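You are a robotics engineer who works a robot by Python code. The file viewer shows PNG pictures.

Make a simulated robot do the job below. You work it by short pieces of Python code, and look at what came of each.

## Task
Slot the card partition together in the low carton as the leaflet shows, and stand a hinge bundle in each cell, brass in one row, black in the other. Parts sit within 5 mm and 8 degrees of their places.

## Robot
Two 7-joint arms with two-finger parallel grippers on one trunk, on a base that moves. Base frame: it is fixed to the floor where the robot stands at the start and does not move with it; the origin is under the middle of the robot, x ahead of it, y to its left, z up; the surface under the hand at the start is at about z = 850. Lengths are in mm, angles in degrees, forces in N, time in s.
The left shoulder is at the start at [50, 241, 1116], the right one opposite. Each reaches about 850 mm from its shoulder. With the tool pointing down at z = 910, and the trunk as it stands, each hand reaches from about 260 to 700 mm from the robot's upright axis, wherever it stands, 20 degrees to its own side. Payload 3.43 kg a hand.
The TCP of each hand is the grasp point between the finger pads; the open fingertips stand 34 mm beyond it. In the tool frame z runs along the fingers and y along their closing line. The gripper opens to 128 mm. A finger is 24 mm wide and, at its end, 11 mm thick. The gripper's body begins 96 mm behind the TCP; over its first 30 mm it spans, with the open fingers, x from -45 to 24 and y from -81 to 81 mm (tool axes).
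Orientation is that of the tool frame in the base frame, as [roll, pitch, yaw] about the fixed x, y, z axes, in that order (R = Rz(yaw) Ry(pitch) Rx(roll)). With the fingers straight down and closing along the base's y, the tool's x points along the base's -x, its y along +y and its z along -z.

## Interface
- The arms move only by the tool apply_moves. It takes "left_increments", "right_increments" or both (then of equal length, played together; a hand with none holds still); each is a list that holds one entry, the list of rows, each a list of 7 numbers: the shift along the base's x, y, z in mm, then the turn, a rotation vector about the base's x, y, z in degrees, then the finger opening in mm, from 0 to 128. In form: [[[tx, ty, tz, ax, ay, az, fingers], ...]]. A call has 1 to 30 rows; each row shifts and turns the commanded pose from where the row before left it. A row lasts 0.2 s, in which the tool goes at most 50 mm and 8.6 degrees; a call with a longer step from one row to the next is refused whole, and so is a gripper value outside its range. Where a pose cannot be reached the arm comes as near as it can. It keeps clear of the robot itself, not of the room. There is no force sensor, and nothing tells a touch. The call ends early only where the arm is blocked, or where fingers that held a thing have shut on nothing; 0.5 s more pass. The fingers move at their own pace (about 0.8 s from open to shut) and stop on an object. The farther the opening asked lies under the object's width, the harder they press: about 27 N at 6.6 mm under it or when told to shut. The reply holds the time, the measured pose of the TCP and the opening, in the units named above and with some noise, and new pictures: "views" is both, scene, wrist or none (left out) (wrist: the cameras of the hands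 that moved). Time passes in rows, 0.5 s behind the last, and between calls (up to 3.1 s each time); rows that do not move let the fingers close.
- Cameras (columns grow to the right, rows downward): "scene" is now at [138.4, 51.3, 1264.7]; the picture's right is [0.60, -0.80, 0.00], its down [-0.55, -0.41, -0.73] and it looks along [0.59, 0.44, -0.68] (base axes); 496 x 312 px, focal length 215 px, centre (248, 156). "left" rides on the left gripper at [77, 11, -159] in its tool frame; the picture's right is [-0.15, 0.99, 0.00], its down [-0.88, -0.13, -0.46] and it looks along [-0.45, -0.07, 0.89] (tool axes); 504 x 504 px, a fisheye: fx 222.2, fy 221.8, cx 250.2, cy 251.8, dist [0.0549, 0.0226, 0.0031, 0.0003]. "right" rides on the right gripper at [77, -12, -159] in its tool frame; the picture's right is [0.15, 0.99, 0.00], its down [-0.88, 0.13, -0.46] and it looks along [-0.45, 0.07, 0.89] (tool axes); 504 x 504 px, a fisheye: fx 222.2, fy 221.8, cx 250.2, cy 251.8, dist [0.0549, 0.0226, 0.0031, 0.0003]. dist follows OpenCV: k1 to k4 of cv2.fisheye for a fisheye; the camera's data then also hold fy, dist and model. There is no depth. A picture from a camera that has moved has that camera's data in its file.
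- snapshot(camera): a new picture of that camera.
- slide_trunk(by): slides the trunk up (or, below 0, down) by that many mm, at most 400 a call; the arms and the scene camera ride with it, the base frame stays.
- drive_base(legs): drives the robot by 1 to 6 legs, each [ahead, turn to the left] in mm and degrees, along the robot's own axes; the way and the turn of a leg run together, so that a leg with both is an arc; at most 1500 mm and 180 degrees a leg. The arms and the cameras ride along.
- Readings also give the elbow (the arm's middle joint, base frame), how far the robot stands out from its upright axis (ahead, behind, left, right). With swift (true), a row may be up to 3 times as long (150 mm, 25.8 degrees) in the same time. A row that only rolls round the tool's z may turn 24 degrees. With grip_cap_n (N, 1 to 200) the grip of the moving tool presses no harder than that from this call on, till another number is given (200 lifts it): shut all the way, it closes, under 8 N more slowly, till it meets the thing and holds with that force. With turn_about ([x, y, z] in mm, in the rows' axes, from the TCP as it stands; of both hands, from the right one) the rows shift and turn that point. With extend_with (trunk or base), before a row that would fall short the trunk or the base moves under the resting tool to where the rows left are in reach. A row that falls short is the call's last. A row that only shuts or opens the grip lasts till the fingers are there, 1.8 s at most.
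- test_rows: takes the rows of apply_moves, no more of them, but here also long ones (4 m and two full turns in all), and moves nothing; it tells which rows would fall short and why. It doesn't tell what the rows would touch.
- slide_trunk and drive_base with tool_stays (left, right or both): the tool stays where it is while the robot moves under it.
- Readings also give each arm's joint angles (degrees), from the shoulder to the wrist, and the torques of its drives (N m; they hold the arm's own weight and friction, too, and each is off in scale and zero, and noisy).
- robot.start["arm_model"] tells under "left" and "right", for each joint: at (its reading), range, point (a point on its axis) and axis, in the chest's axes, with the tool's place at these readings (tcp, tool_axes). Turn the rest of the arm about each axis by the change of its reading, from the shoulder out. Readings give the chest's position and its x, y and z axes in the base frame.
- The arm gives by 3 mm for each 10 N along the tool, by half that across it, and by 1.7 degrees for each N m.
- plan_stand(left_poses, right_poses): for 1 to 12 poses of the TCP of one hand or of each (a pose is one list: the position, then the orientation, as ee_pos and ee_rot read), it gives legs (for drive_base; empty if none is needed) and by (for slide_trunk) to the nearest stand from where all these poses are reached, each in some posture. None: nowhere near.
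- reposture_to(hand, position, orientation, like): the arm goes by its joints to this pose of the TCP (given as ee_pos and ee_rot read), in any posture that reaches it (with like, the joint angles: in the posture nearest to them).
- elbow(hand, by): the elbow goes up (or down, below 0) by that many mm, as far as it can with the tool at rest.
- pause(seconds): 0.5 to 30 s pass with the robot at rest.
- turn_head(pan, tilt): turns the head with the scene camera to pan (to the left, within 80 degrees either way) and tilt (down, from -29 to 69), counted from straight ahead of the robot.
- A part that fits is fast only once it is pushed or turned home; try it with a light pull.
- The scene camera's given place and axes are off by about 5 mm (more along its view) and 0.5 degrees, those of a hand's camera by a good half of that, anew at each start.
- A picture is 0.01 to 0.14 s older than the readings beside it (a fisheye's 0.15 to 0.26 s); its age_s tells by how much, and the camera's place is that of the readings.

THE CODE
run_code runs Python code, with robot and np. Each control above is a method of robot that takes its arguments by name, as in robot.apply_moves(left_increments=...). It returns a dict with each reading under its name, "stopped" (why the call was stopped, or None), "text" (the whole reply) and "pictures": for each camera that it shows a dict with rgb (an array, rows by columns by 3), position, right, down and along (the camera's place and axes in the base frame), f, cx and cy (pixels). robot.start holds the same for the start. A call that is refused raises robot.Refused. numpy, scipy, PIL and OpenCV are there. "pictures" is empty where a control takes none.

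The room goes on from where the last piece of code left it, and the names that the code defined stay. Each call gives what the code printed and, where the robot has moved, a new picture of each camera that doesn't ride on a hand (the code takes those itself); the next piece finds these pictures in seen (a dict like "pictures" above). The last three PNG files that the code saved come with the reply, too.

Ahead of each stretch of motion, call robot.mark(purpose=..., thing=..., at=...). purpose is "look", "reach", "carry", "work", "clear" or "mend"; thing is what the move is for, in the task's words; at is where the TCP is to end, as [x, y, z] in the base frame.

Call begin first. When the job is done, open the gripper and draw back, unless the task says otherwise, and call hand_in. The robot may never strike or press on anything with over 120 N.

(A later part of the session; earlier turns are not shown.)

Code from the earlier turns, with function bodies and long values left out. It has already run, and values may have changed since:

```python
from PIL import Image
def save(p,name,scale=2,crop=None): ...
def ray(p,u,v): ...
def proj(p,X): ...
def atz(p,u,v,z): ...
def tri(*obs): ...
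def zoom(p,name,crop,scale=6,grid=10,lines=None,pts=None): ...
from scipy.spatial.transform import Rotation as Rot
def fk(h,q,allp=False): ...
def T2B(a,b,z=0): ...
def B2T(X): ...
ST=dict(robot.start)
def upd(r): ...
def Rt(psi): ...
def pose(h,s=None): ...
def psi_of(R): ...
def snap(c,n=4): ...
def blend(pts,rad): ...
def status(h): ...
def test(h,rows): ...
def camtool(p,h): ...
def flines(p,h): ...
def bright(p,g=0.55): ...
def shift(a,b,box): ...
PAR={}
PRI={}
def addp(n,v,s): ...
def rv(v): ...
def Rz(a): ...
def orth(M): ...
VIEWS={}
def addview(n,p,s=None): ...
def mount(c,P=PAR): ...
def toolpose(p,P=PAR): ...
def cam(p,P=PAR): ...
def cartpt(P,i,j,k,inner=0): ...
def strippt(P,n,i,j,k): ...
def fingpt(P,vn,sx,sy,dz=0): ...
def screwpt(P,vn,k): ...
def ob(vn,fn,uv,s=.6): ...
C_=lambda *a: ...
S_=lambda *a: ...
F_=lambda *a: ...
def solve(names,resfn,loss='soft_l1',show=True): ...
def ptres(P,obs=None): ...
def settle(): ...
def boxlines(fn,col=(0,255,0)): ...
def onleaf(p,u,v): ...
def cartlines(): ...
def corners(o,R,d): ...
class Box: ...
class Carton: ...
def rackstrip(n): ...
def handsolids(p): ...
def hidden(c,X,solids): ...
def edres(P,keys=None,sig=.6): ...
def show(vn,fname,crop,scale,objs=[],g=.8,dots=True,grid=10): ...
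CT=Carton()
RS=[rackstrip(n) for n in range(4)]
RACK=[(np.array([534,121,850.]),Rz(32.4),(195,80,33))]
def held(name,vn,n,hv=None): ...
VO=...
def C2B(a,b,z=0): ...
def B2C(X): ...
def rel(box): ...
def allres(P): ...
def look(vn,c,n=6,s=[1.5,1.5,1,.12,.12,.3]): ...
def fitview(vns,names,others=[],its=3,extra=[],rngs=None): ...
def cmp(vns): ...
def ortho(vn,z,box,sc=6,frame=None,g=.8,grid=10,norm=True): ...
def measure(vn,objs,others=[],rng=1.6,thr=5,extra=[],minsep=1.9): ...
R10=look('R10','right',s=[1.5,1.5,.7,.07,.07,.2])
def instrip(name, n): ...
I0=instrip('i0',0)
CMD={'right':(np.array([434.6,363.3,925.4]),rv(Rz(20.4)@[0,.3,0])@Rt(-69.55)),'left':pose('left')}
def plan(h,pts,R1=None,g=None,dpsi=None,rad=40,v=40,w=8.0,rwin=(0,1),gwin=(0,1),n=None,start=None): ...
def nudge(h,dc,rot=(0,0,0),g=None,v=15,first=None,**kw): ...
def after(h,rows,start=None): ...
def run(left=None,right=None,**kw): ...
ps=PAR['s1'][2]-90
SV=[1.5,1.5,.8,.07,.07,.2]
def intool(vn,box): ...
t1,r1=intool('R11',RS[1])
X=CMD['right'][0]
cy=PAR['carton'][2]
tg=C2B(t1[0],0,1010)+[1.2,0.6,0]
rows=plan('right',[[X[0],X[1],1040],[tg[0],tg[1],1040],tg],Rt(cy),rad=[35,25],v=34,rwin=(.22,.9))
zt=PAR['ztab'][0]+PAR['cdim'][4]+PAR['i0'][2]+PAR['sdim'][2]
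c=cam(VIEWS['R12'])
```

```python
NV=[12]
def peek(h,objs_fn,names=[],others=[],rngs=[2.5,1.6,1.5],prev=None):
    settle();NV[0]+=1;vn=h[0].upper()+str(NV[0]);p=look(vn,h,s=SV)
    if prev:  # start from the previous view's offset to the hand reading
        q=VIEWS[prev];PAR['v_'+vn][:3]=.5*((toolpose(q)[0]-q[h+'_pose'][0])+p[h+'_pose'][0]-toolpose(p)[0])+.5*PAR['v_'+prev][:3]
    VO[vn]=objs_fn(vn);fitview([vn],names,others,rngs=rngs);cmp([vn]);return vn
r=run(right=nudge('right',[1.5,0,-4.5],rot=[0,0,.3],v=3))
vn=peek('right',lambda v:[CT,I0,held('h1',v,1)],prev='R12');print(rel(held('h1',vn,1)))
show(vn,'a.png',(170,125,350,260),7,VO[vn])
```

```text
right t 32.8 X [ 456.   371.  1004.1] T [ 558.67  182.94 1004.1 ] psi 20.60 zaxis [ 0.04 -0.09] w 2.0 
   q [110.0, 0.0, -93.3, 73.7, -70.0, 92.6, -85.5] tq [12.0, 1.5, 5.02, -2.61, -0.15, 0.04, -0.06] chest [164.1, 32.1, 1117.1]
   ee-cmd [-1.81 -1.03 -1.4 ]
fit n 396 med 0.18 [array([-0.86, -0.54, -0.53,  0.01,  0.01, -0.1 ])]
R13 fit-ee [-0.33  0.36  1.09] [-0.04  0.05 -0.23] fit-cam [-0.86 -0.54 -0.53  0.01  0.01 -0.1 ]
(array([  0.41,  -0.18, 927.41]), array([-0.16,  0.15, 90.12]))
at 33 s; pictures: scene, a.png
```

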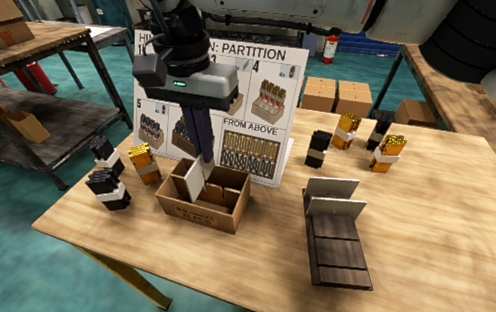

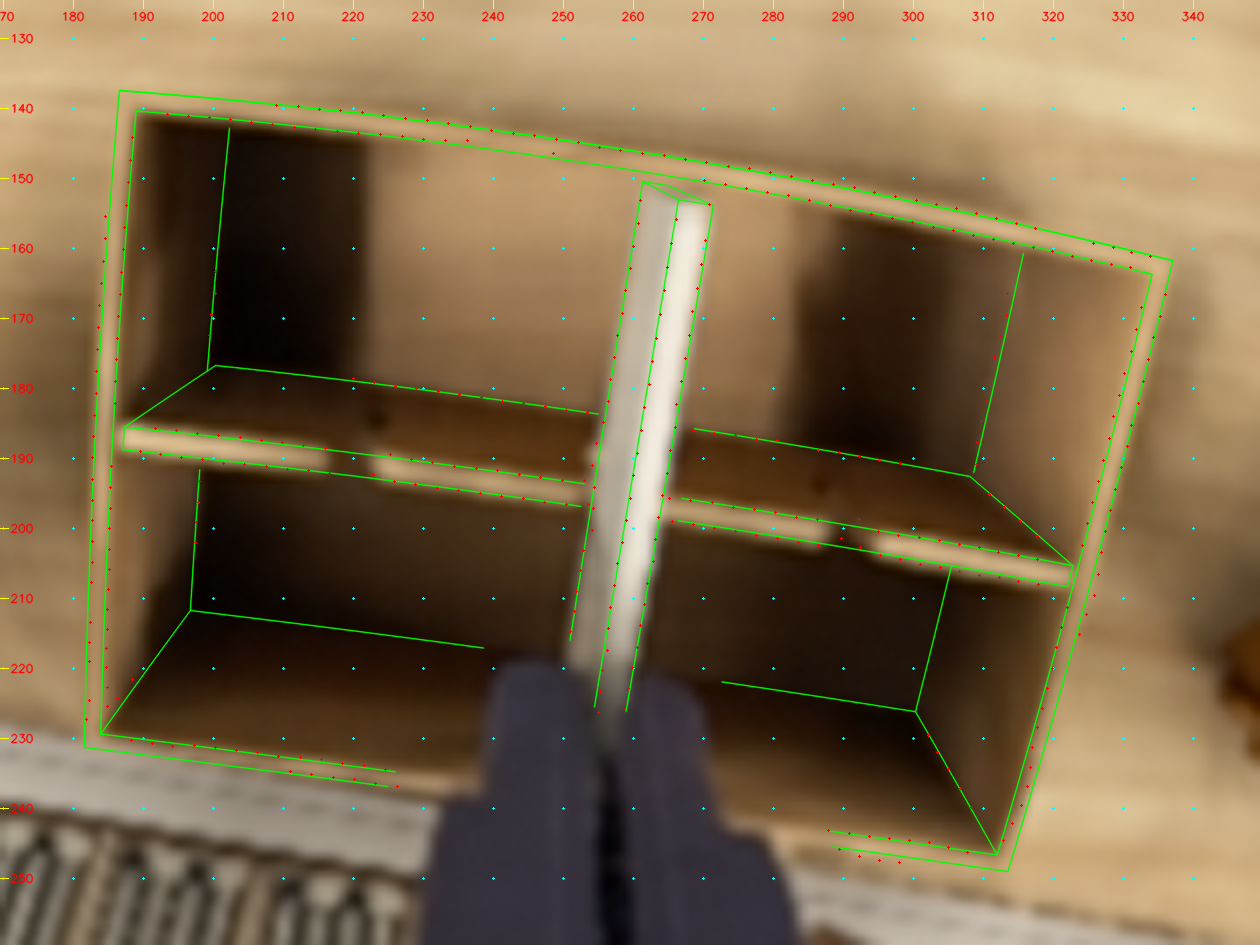

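```python
robot.mark(purpose='work',thing='first cross strip, slotted into the long strip',at=C2B(23,0,931).round(1).tolist())
r=run(right=nudge('right',[-.2,0.4,-29],v=6,first=3))
vn=peek('right',lambda v:[CT,I0,held('h1',v,1)],prev=vn);print(rel(held('h1',vn,1)))
show(vn,'a.png',(165,125,355,275),7,VO[vn])
```

```text
right t 34.9 X [455.7 373.1 976.1] T [559.14 185.01 976.1 ] psi 20.70 zaxis [ 0. -0.] w 2.0 
   q [107.3, 0.2, -95.0, 75.6, -72.0, 89.8, -84.5] tq [12.29, 1.42, 5.14, -2.82, -0.09, 0.11, -0.06] chest [164.1, 32.1, 1117.1]
   ee-cmd [-1.78  0.77 -0.4 ]
fit n 443 med 0.15 [array([ 2.86,  0.35, -0.86,  0.01,  0.02, -0.01])]
R14 fit-ee [-0.41 -0.85 -0.89] [-0.12  0.16 -0.23] fit-cam [ 2.86  0.35 -0.86  0.01  0.02 -0.01]
(array([  0.19,   0.87, 897.78]), array([-0.01,  0.21, 90.12]))
at 35 s; pictures: scene, a.png
```

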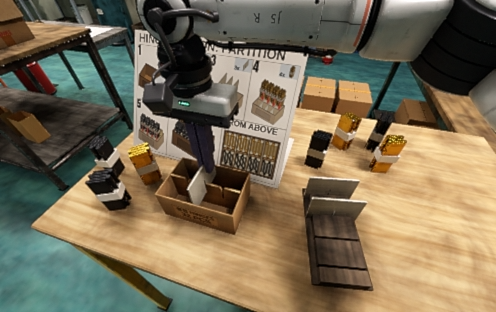

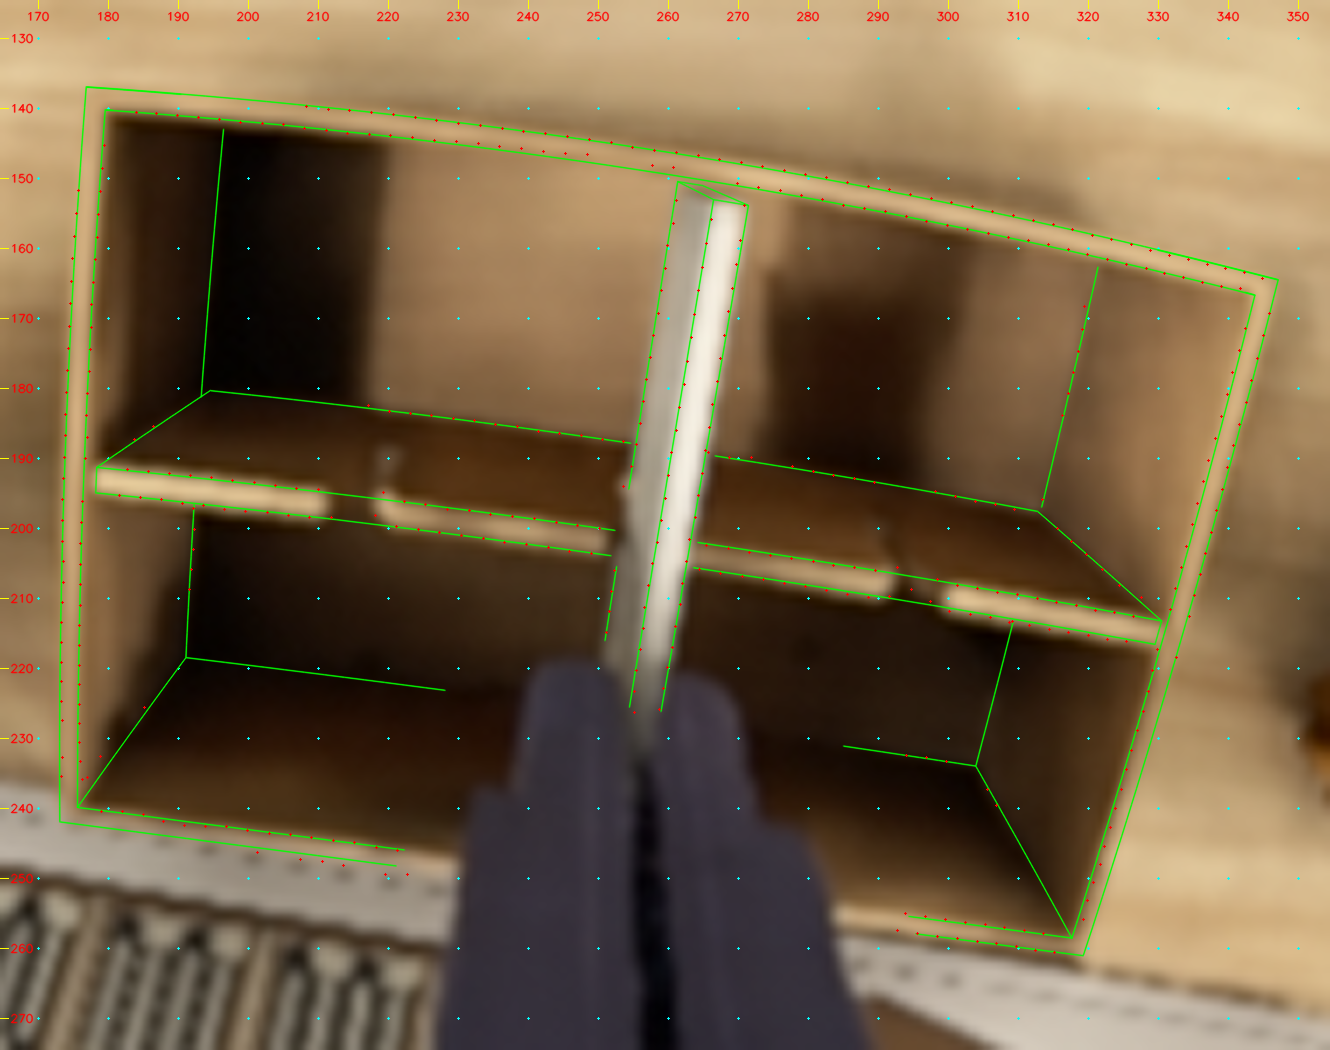

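```python
r=run(right=nudge('right',[0,-.2,-43.8],v=8,first=3))
addp('i1',[0.2,0.6,0,0,0,0],[1.5,1.5,2,1.5,1.5,1]);I1=instrip('i1',1)
vn=peek('right',lambda v:[CT,I0,I1],['i1'],prev=vn);print(rel(held('h1',vn,1)),PAR['i1'])
show(vn,'a.png',(150,125,380,300),6,VO[vn])
```

```text
right t 37.3 X [456.3 371.4 932.5] T [559.09 183.21 932.5 ] psi 20.50 zaxis [-0.19 -0.07] w 2.0 
   q [103.4, 0.6, -97.5, 77.6, -75.1, 85.8, -83.4] tq [11.36, -0.25, 4.44, -2.37, -0.08, 0.06, -0.07] chest [164.1, 31.9, 1117.1]
   ee-cmd [-1.25 -0.74 -0.2 ]
fit n 494 med 0.23 [array([-0.21, -2.31, -1.18, -0.04,  0.08, -0.1 ])]
R15 fit-ee [-1.65 -0.07  0.25] [ 0.13  0.06 -0.03] fit-cam [-0.21 -2.31 -1.18 -0.04  0.08 -0.1 ]
(array([ -0.66,   0.5 , 855.03]), array([ 0.01,  0.23, 90.12])) [ 0.2   0.9   0.24 -0.09 -0.27 -0.02]
at 38 s; pictures: scene, a.png
```

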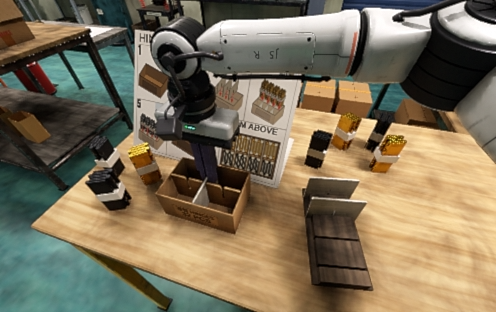

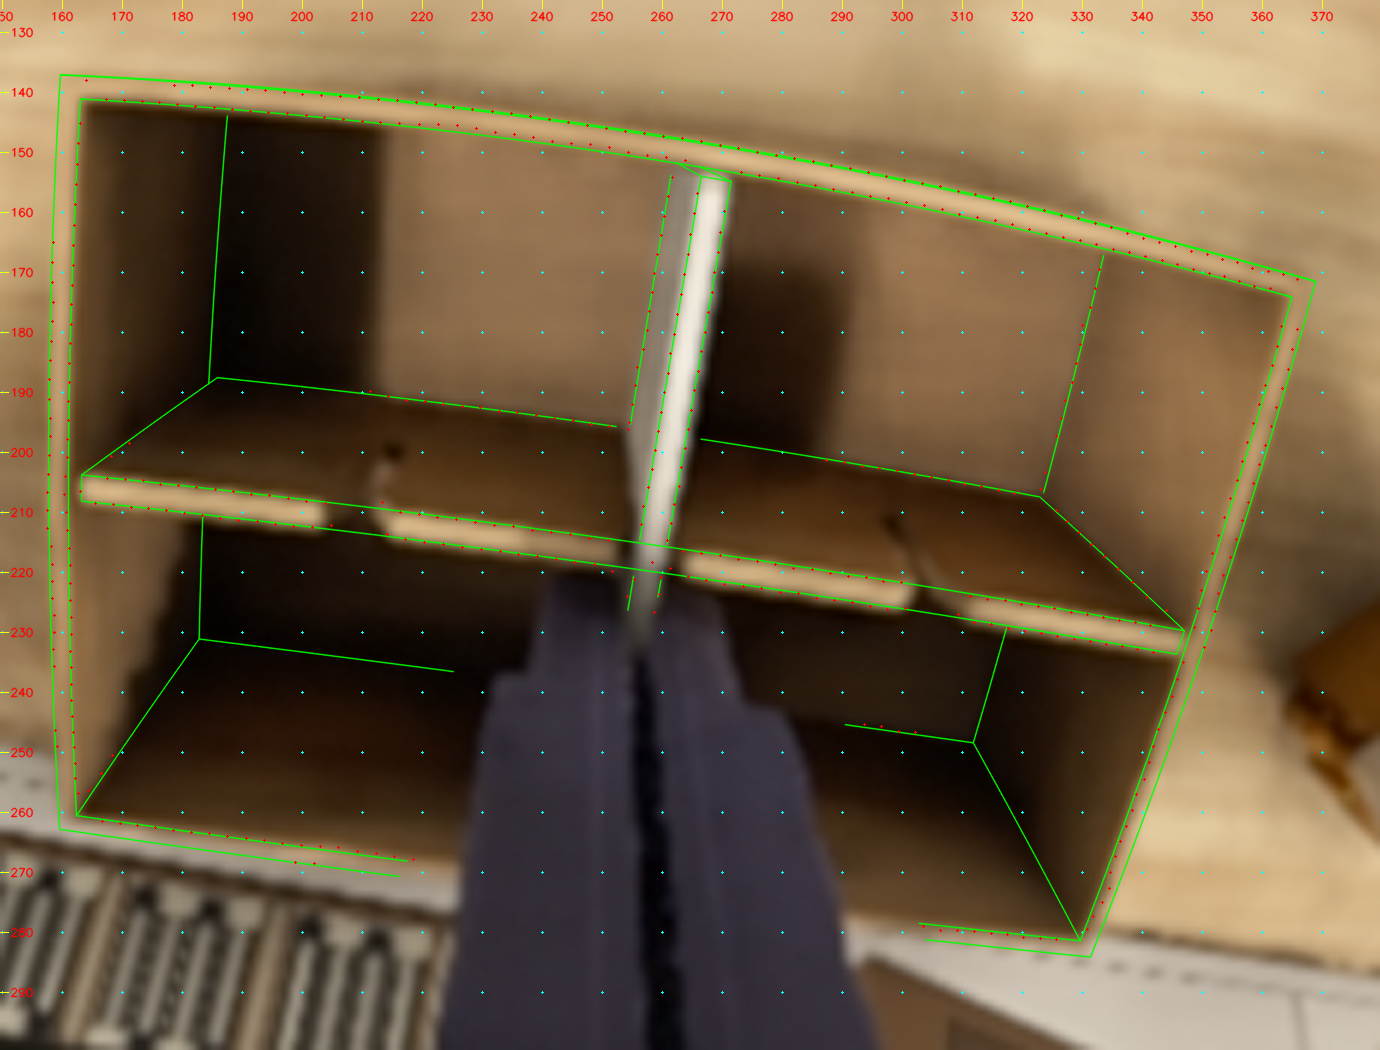

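```python
OFF={'right':np.array([2.5,.3,.3]),'left':np.zeros(3)}
def peek(h,objs_fn,names=[],others=[],rngs=[2.5,1.6,1.5],prev=None,extra=[]):
    settle();NV[0]+=1;vn=h[0].upper()+str(NV[0]);p=look(vn,h,s=[1,1,.6,.07,.07,.15]);p['cmd']=CMD[h]
    Xc,Rc=toolpose(p);Xe,Re=p[h+'_pose']
    X0=.5*(CMD[h][0]-OFF[h])+.25*(Xc+[-.2,-.6,-.3])+.25*(Xe+EOF[h]) if np.linalg.norm(CMD[h][0]-Xe)<5 else .5*(Xc+Xe)
    v=np.r_[X0-Xc,.5*Rot.from_matrix(Re@Rc.T).as_rotvec(degrees=True)];PAR['v_'+vn]=v.copy();PRI['v_'+vn][0][:]=v
    VO[vn]=objs_fn(vn)
    if VO[vn]: fitview([vn],names,others,rngs=rngs,extra=extra)
    print(vn,'cmd-fit',CMD[h][0]-toolpose(p)[0],'fit-ee',toolpose(p)[0]-Xe);return vn
EOF={'right':np.array([-1.2,-.2,0]),'left':np.zeros(3)}
def fetch_strip(n,name,prevname):
    X=CMD['right'][0]
    robot.mark(purpose='clear',thing=prevname,at=[round(X[0],1),round(X[1],1),1012])
    run(right=[[0,0,0,0,0,0,16]])
    o,R_,d=RS[n].fn(PAR);ps=PAR['s%d'%n][2]-90
    tg=o+[0,0,d[2]+8.5]+Rz(ps)@[23,0,0]+OFF['right']
    robot.mark(purpose='reach',thing=name,at=tg.round(1).tolist())
    run(right=plan('right',[[X[0],X[1],1012],[tg[0],tg[1],1012],tg],Rt(ps),g=26,rad=35,v=34,rwin=(.14,.82),gwin=(.15,.3)))
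    vn=peek('right',lambda v:[CT]+RS[n:],['s%d'%n],others=INS);print(intool(vn,RS[n]))
    show(vn,'a.png',(195,130,425,330),5,VO[vn]);save(VIEWS[vn],'b.png',2);return vn
INS=[I0,I1]
vn=fetch_strip(2,'second cross strip of the card partition','first cross strip of the card partition')
```

```text
right t 38.6 X [457.4 371.7 932.2] T [560.23 183.09 932.2 ] psi 20.50 zaxis [-0.15 -0.16] w 15.8 
   q [103.3, 0.5, -97.6, 77.6, -75.2, 85.8, -83.5] tq [12.54, 0.61, 5.2, -2.13, -0.07, 0.12, -0.01] chest [164.1, 32.1, 1117.0]
   ee-cmd [-0.15 -0.44 -0.5 ]
right t 42.4 X [568.5 115.5 938.3] T [572.13 -95.9  938.3 ] psi -57.90 zaxis [-0.02  0.22] w 26.7 
   q [116.2, 53.2, -108.0, 125.3, -75.6, 83.8, -11.7] tq [8.61, -2.63, 4.6, -2.02, -0.12, 0.05, 0.02] chest [164.1, 32.1, 1117.6]
   ee-cmd [-2.35 -0.52  0.14]
fit n 196 med 0.14 [array([-1.7 ,  0.79,  0.48,  0.01,  0.17,  0.33])]
R16 cmd-fit [ 2.57 -0.53 -0.76] fit-ee [-0.22  0.96  0.32]
(array([21.78, -0.05,  9.66]), array([ 0.05, -0.26, -0.4 ]))
at 43 s; pictures: scene, a.png, b.png
```

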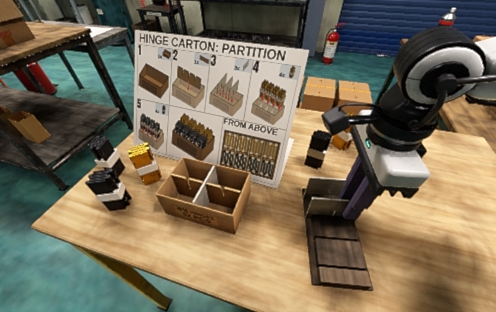

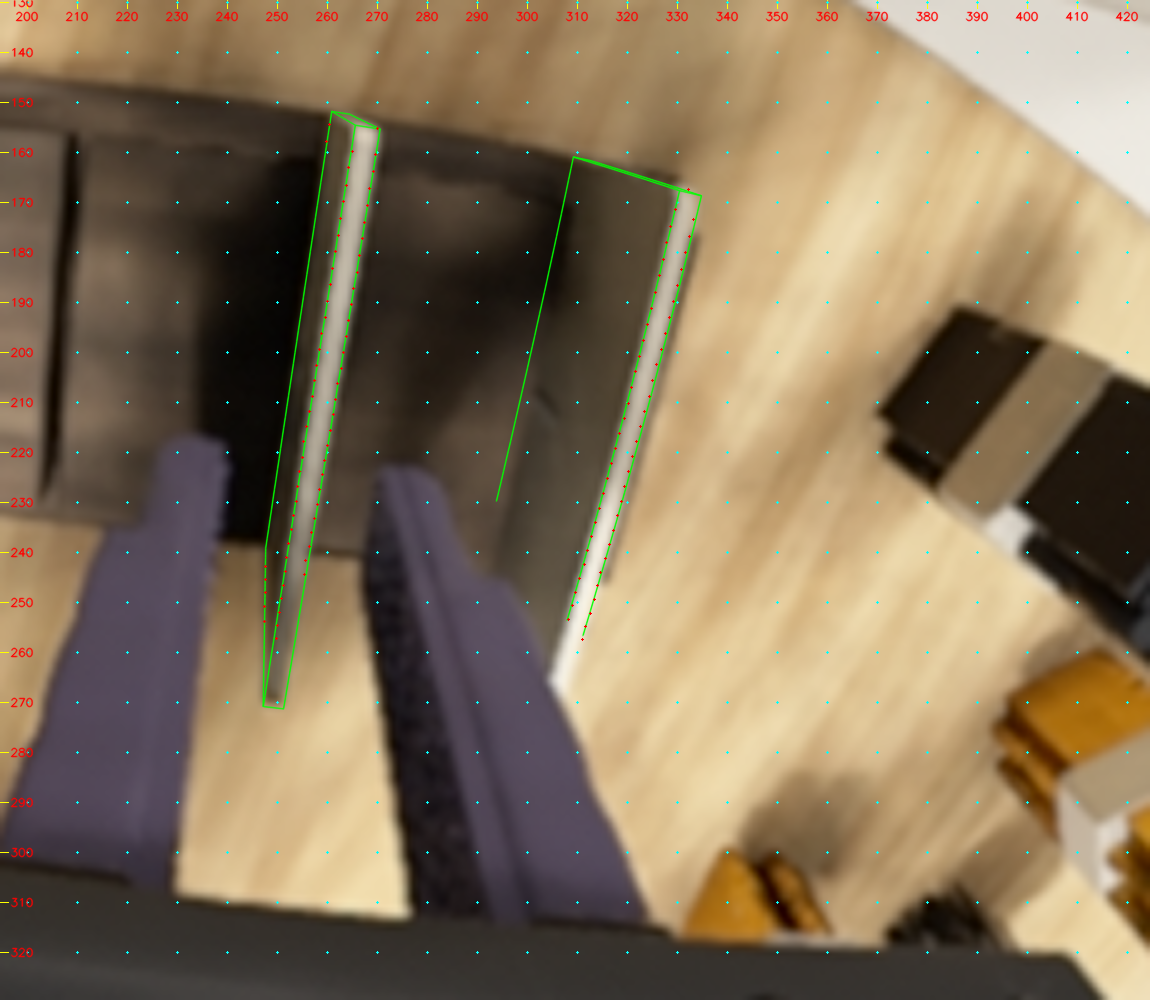

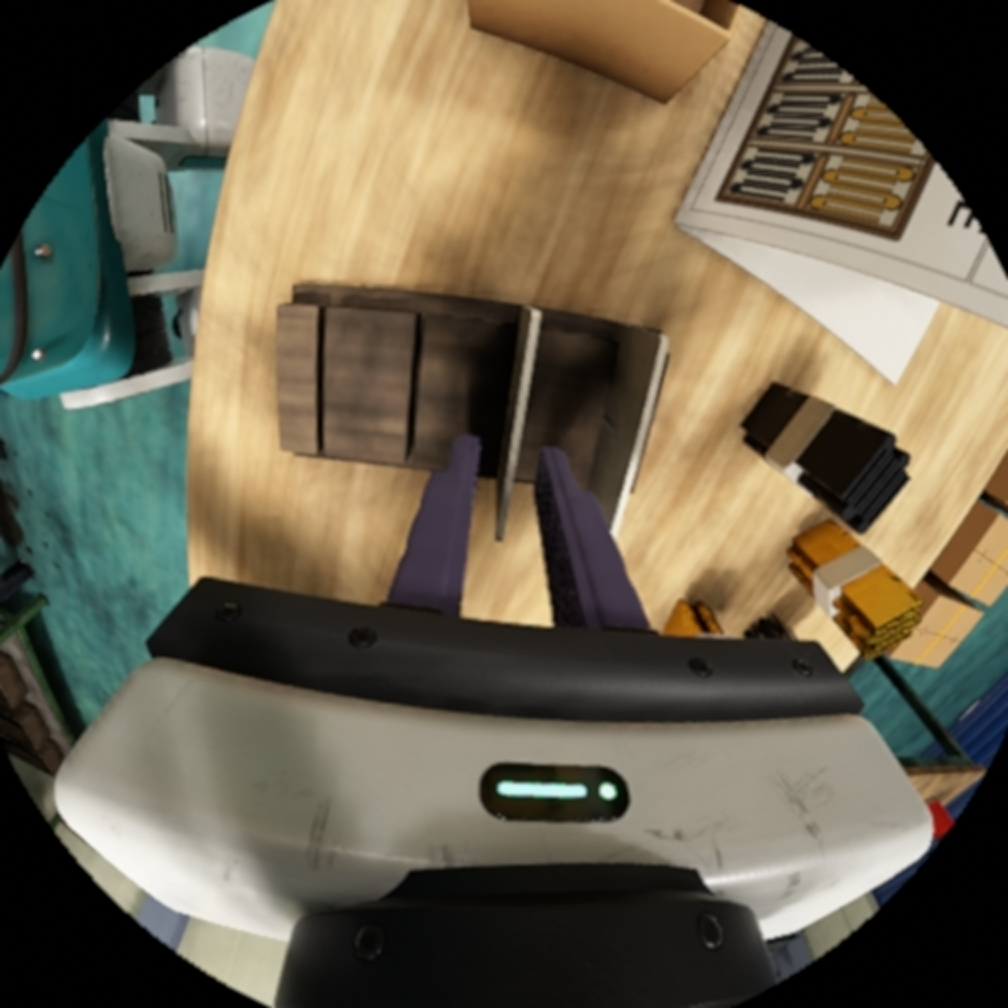

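```python
def carry_strip(n,vn,b,name):
    t1,r1=intool(vn,RS[n]);hn='h%d'%n;addp(hn,[t1[0],0,t1[2],0.1,r1[1]*.5,0],[.5,.3,.5,.3,.3,.3])
    run(right=[[0,0,0,0,0,0,0]]);assert 1<ST['right_gripper_width']<6
    X=CMD['right'][0];cy=PAR['carton'][2]
    tg=C2B(t1[0]+.2,b,930+PAR['sdim'][2]+t1[2])+OFF['right']
    robot.mark(purpose='carry',thing=name,at=C2B(t1[0],b,933).round(1).tolist())
    run(right=plan('right',[[X[0],X[1],1042],[tg[0],tg[1],1042],tg],Rt(cy+.15),rad=[35,22],v=34,rwin=(.22,.88)))
    vn=peek('right',lambda v:[CT]+INS+[held(hn,v,1)],[hn]+[o.name for o in INS]);print(rel(held(hn,vn,1)),PAR[hn],[PAR[o.name] for o in INS])
    show(vn,'a.png',(135,125,385,270),5,VO[vn]);return vn
for o in INS: PRI[o.name][1][2]=.3
vn=carry_strip(2,vn,39.9,'second cross strip of the card partition')
```

```text
right t 43.7 X [568.5 115.6 938.7] T [572.17 -95.81 938.7 ] psi -57.90 zaxis [-0.07  0.31] w 2.0 
   q [116.2, 53.2, -107.9, 125.3, -75.5, 83.8, -11.7] tq [8.37, -3.16, 4.72, -2.39, -0.09, 0.11, -0.01] chest [164.1, 32.1, 1117.6]
   ee-cmd [-2.35 -0.42  0.54]
right t 47.6 X [ 441.9  407.2 1009.6] T [ 558.48  221.79 1009.6 ] psi 20.00 zaxis [-0.03  0.09] w 2.0 
   q [109.5, -8.1, -93.0, 61.8, -70.2, 94.0, -88.5] tq [12.42, 1.59, 4.43, -3.14, -0.06, 0.11, -0.08] chest [162.9, 31.5, 1116.3]
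   ee-cmd [-1.06 -1.19  0.74]
fit n 445 med 0.14 [array([ 0.22, -0.07, -0.43,  0.05,  0.01, -0.14])]
R17 cmd-fit [2.84 2.45 0.14] fit-ee [-1.98 -1.46 -0.89]
(array([ -0.7 ,  38.13, 930.13]), array([-0.13, -0.02, 89.47])) [21.72 -0.02  9.71  0.21 -0.14 -0.01] [array([ 0.8 ,  0.75, -0.29, -0.1 , -0.3 ,  0.  ]), array([ 0.2 ,  0.54,  0.01, -0.26, -0.29, -0.06])]
at 48 s; pictures: scene, a.png
```

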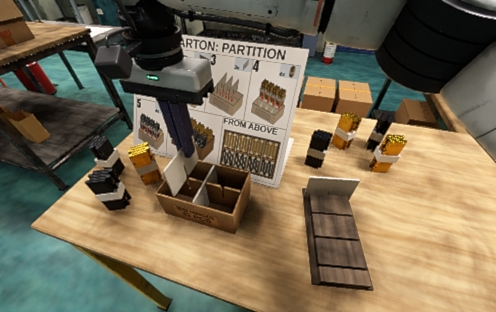

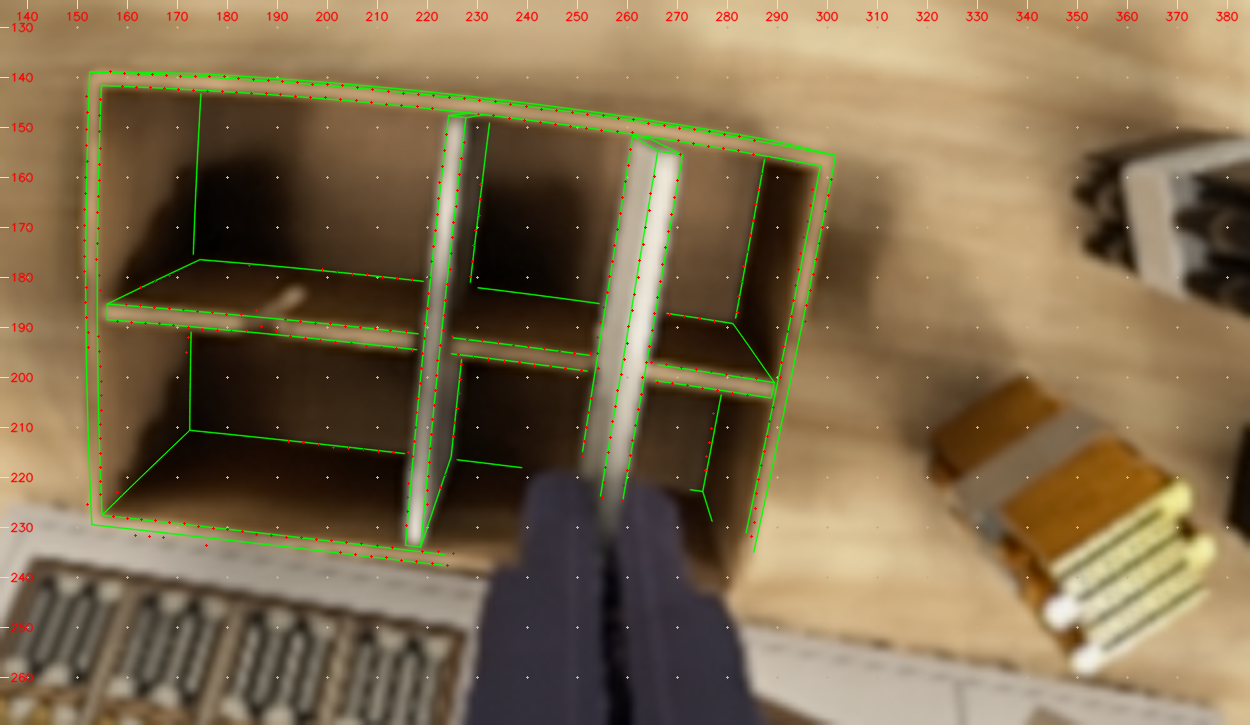

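```python
def enter(h,dc,rot,first,v,g=None):
    # sideways correction in the first two rows (descending `first` mm), then straight down
    A=nudge(h,[dc[0],dc[1],-first],rot=rot,n=2);st=after(h,A)
    return A+plan(h,[st[0]+[0,0,dc[2]+first]],v=v,start=st)
o,r_=rel(held('h2',vn,1))
robot.mark(purpose='work',thing='second cross strip, slotted into the long strip',at=C2B(22,39.9,933).round(1).tolist())
r=run(right=enter('right',np.array([.3,39.9,897])-o,[0,0,90-r_[2]],2,6))
vn=peek('right',lambda v:[CT]+INS+[held('h2',v,1)],['h2']);print(rel(held('h2',vn,1)),PAR['h2'])
show(vn,'a.png',(135,125,325,270),6,VO[vn])
```

```text
right t 50.4 X [442.9 410.1 978.6] T [560.45 224.14 978.6 ] psi 20.50 zaxis [-0.35  0.08] w 2.0 
   q [106.3, -8.1, -94.8, 62.7, -72.1, 91.1, -88.8] tq [10.84, 0.86, 3.58, -1.76, -0.17, -0.01, 0.02] chest [162.9, 31.3, 1116.3]
   ee-cmd [-0.37 -0.3   2.87]
fit n 290 med 0.2 [array([ 0.18, -1.25, -0.44,  0.03,  0.03,  1.09])]
R18 cmd-fit [ 1.52  1.52 -0.33] fit-ee [-1.04 -1.23 -2.24]
(array([  1.01,  39.78, 897.56]), array([ 0.21,  0.06, 91.39])) [22.21 -0.12  9.74  0.09 -0.16 -0.27]
at 51 s; pictures: scene, a.png
```

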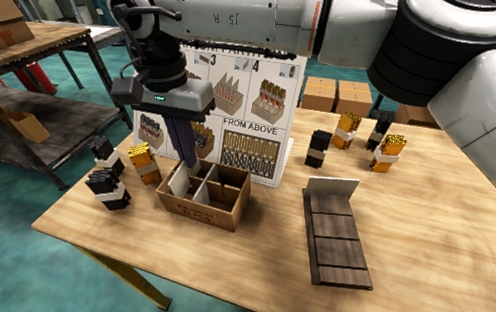

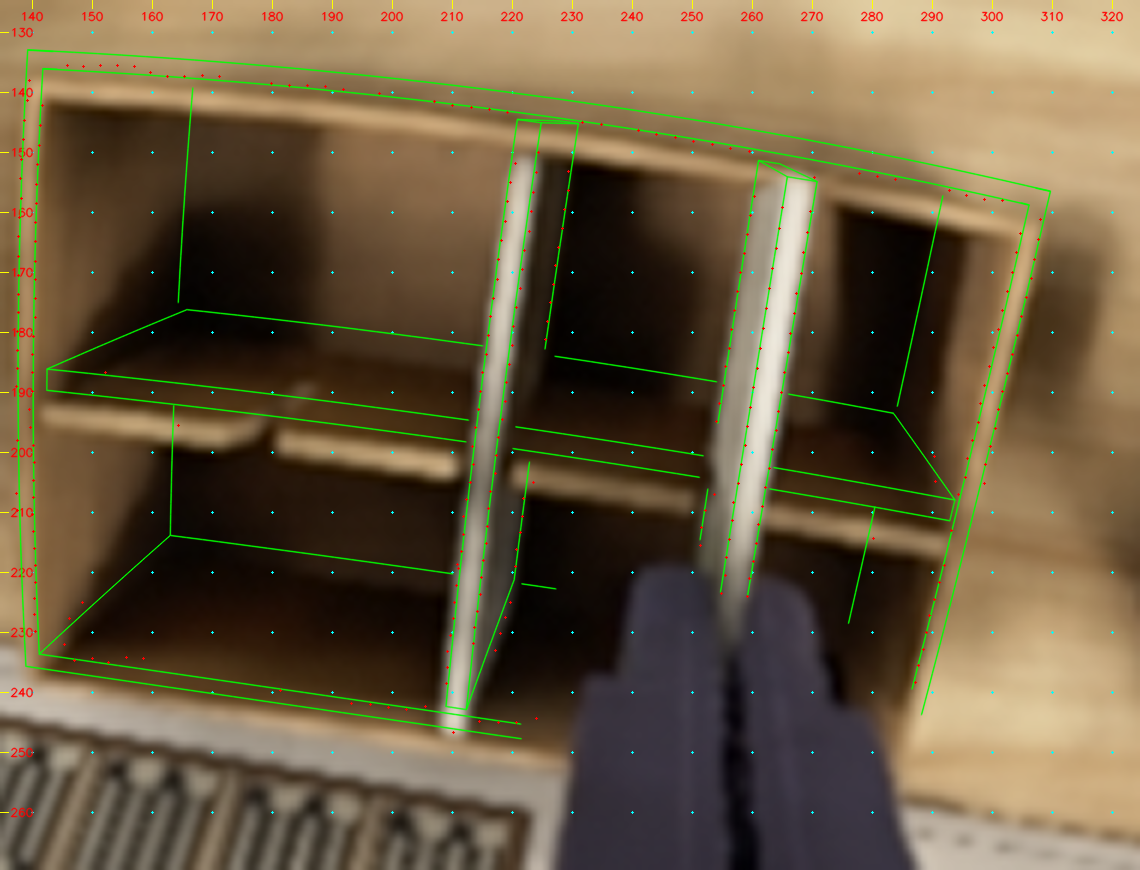

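```python
look('S8','scene');PAR['v_S8']=PAR['v_S7'].copy()
show('S8','a.png',(140,125,265,245),9,[CT]+INS+[held('h2',vn,1)])
zoom(bright(VIEWS['S8'],.7),'b.png',(140,125,265,245),9)
zoom(bright(VIEWS[vn],.6),'c.png',(125,120,330,275),7)
status('right')
```

```text
right t 50.9 X [442.8 410.1 978.3] T [560.36 224.18 978.3 ] psi 20.50 zaxis [-0.35  0.08] w 2.0 
   q [106.3, -8.1, -94.8, 62.7, -72.1, 91.1, -88.7] tq [11.21, 0.69, 3.74, -1.93, -0.12, 0.09, -0.01] chest [162.8, 31.3, 1116.3]
at 51 s; pictures: a.png, b.png, c.png
```

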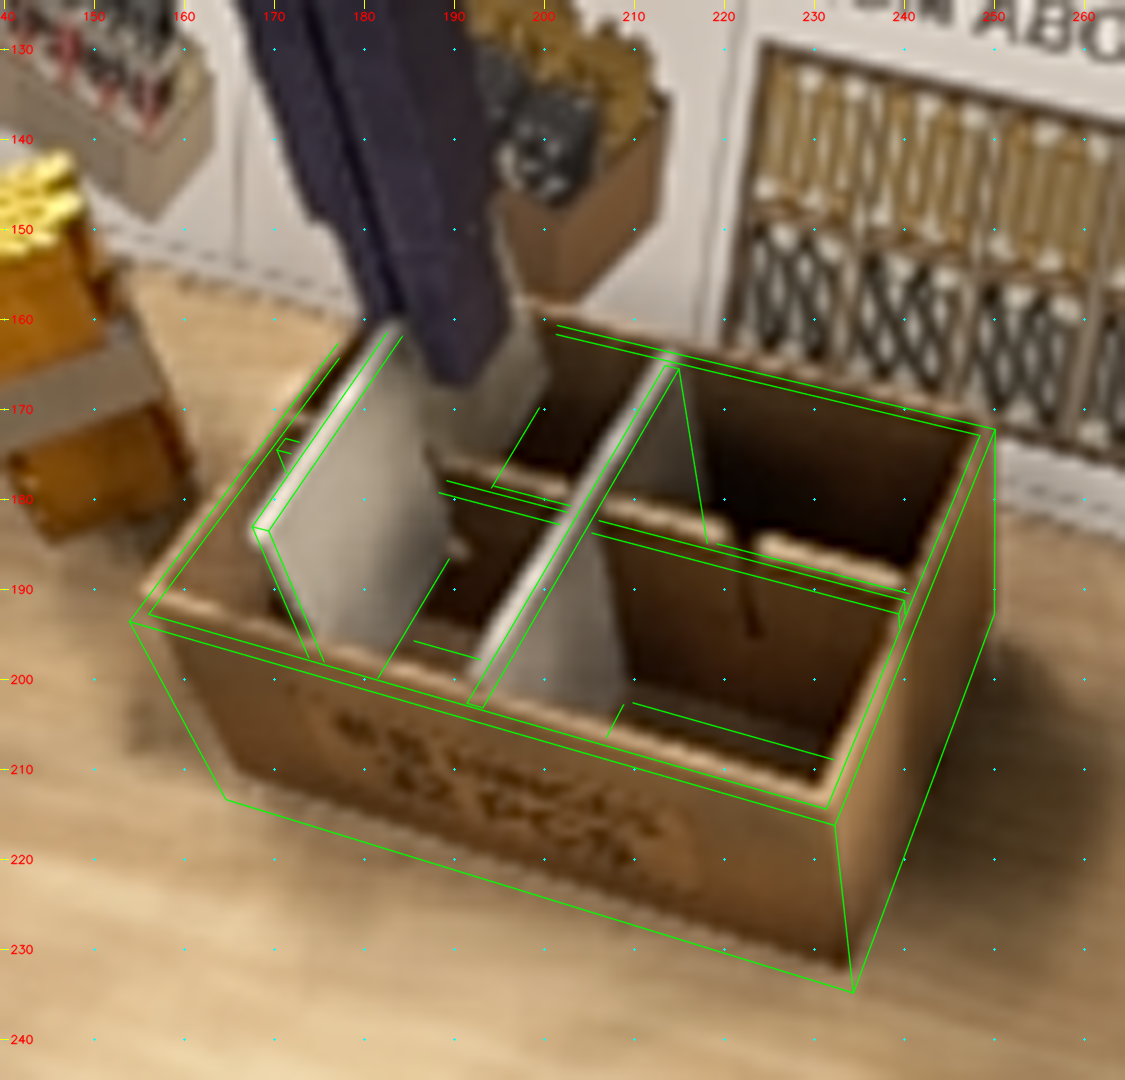

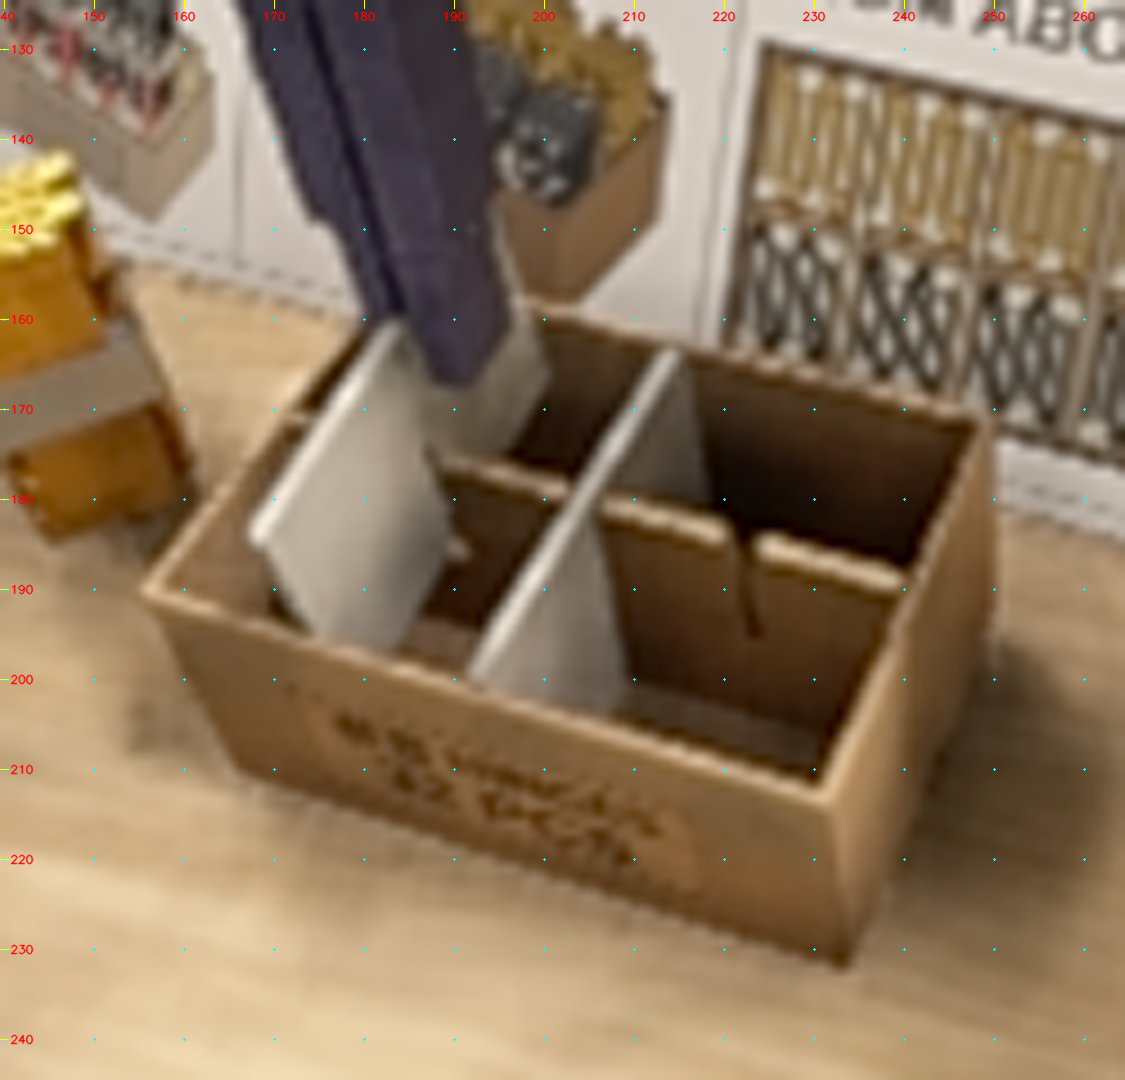

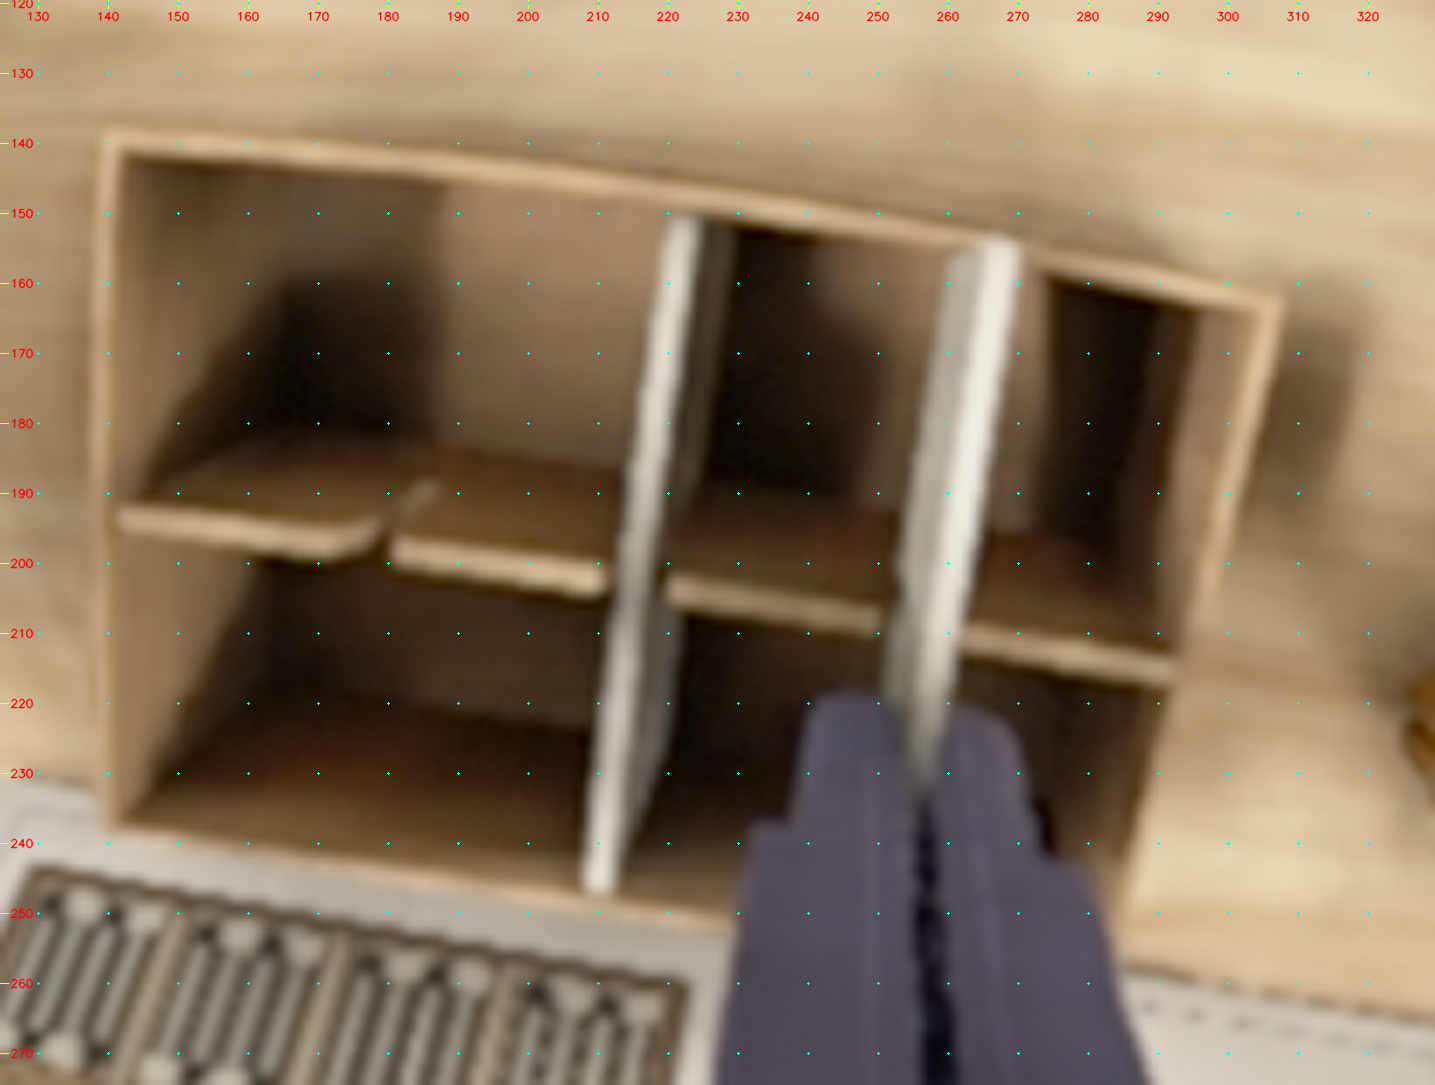

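```python
import copy
class CartonT(Carton):
    def frame(s,P):
        c=P[s.name];R0_=Rz(c[2]);Rl=rv([c[4],c[3],0]);piv=np.array([P['cdim'][0]/2,0,0])
        return np.array([c[0],c[1],P['ztab'][0]])+R0_@(piv-Rl@piv),R0_@Rl
def instrip(name,n,ct=None):
    def fn(P):
        LL,CL,H,T,z=P['sdim'];s=P[name];o,R=(ct or CT).frame(P)
        return o+R@[s[0],s[1],P['cdim'][4]+s[2]],R@Rz(s[3]+(90 if n else 0))@rv([s[5],s[4],0]),(T,CL if n else LL,H)
    return Box(name,fn)
addp('ct',list(PAR['carton'])+[3,0],[4,4,2,3,.1]);CTT=CartonT('ct')
p=VIEWS[vn];PAR['v_'+vn]=PRI['v_'+vn][0].copy();PAR['v_'+vn][2]+=1;PRI['v_'+vn][1][2]=2
for v in [vn,'S8']: VO[v]=[CTT,instrip('i0',0,CTT),instrip('i1',1,CTT),held('h2',vn,1)]
PRI['v_S8']=(PAR['v_S7'].copy(),np.array([.5,.5,.5,.05,.05,.05]))
fitview([vn,'S8'],['ct'],its=4,rngs=[3,2.5,2,1.5]);fitview([vn,'S8'],['ct','i0','i1','h2'],its=2)
print(PAR['ct'],PAR['carton'],PAR['i0'],PAR['i1'],PAR['h2'],rel(held('h2',vn,1)),CMD['right'][0]-toolpose(p)[0])
o,R=CTT.frame(PAR);print((held('h2',vn,1).pts(PAR)-o)@R)
show(vn,'a.png',(125,120,330,275),7,VO[vn]);show('S8','b.png',(140,125,265,245),9,VO['S8'])
```

```text
fit n 706 med 0.31 [array([ 0.33, -1.16, -0.56, -0.  ,  0.03,  0.93]), array([ 0.37, -0.66, -0.09, -0.08, -0.01,  0.07])]
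fit n 695 med 0.18 [array([ 0.26, -1.14, -0.37,  0.01, -0.02,  0.94]), array([ 0.36, -0.76, -0.02, -0.09, -0.01,  0.06])]
[437.72 364.51  19.89   0.64   0.03] [433.76 363.03  20.39] [ 2.07  0.53 -0.3   0.08 -0.48  0.  ] [ 0.87  0.44  0.05 -0.22 -0.02 -0.3 ] [21.67 -0.13  9.74  0.14 -0.23 -0.24] (array([  1.78,  39.79, 897.62]), array([ 0.06,  0.05, 91.21])) [ 1.44  1.42 -0.41]
[[ 46.02  39.45  46.23]
 [-52.56  36.5   45.26]
 [-52.67  40.12  45.25]
 [ 45.91  43.08  46.23]
 [ 45.34  39.49 115.13]
 [-53.24  36.53 114.15]
 [-53.35  40.16 114.15]
 [ 45.23  43.11 115.12]]
at 51 s; pictures: a.png, b.png
```

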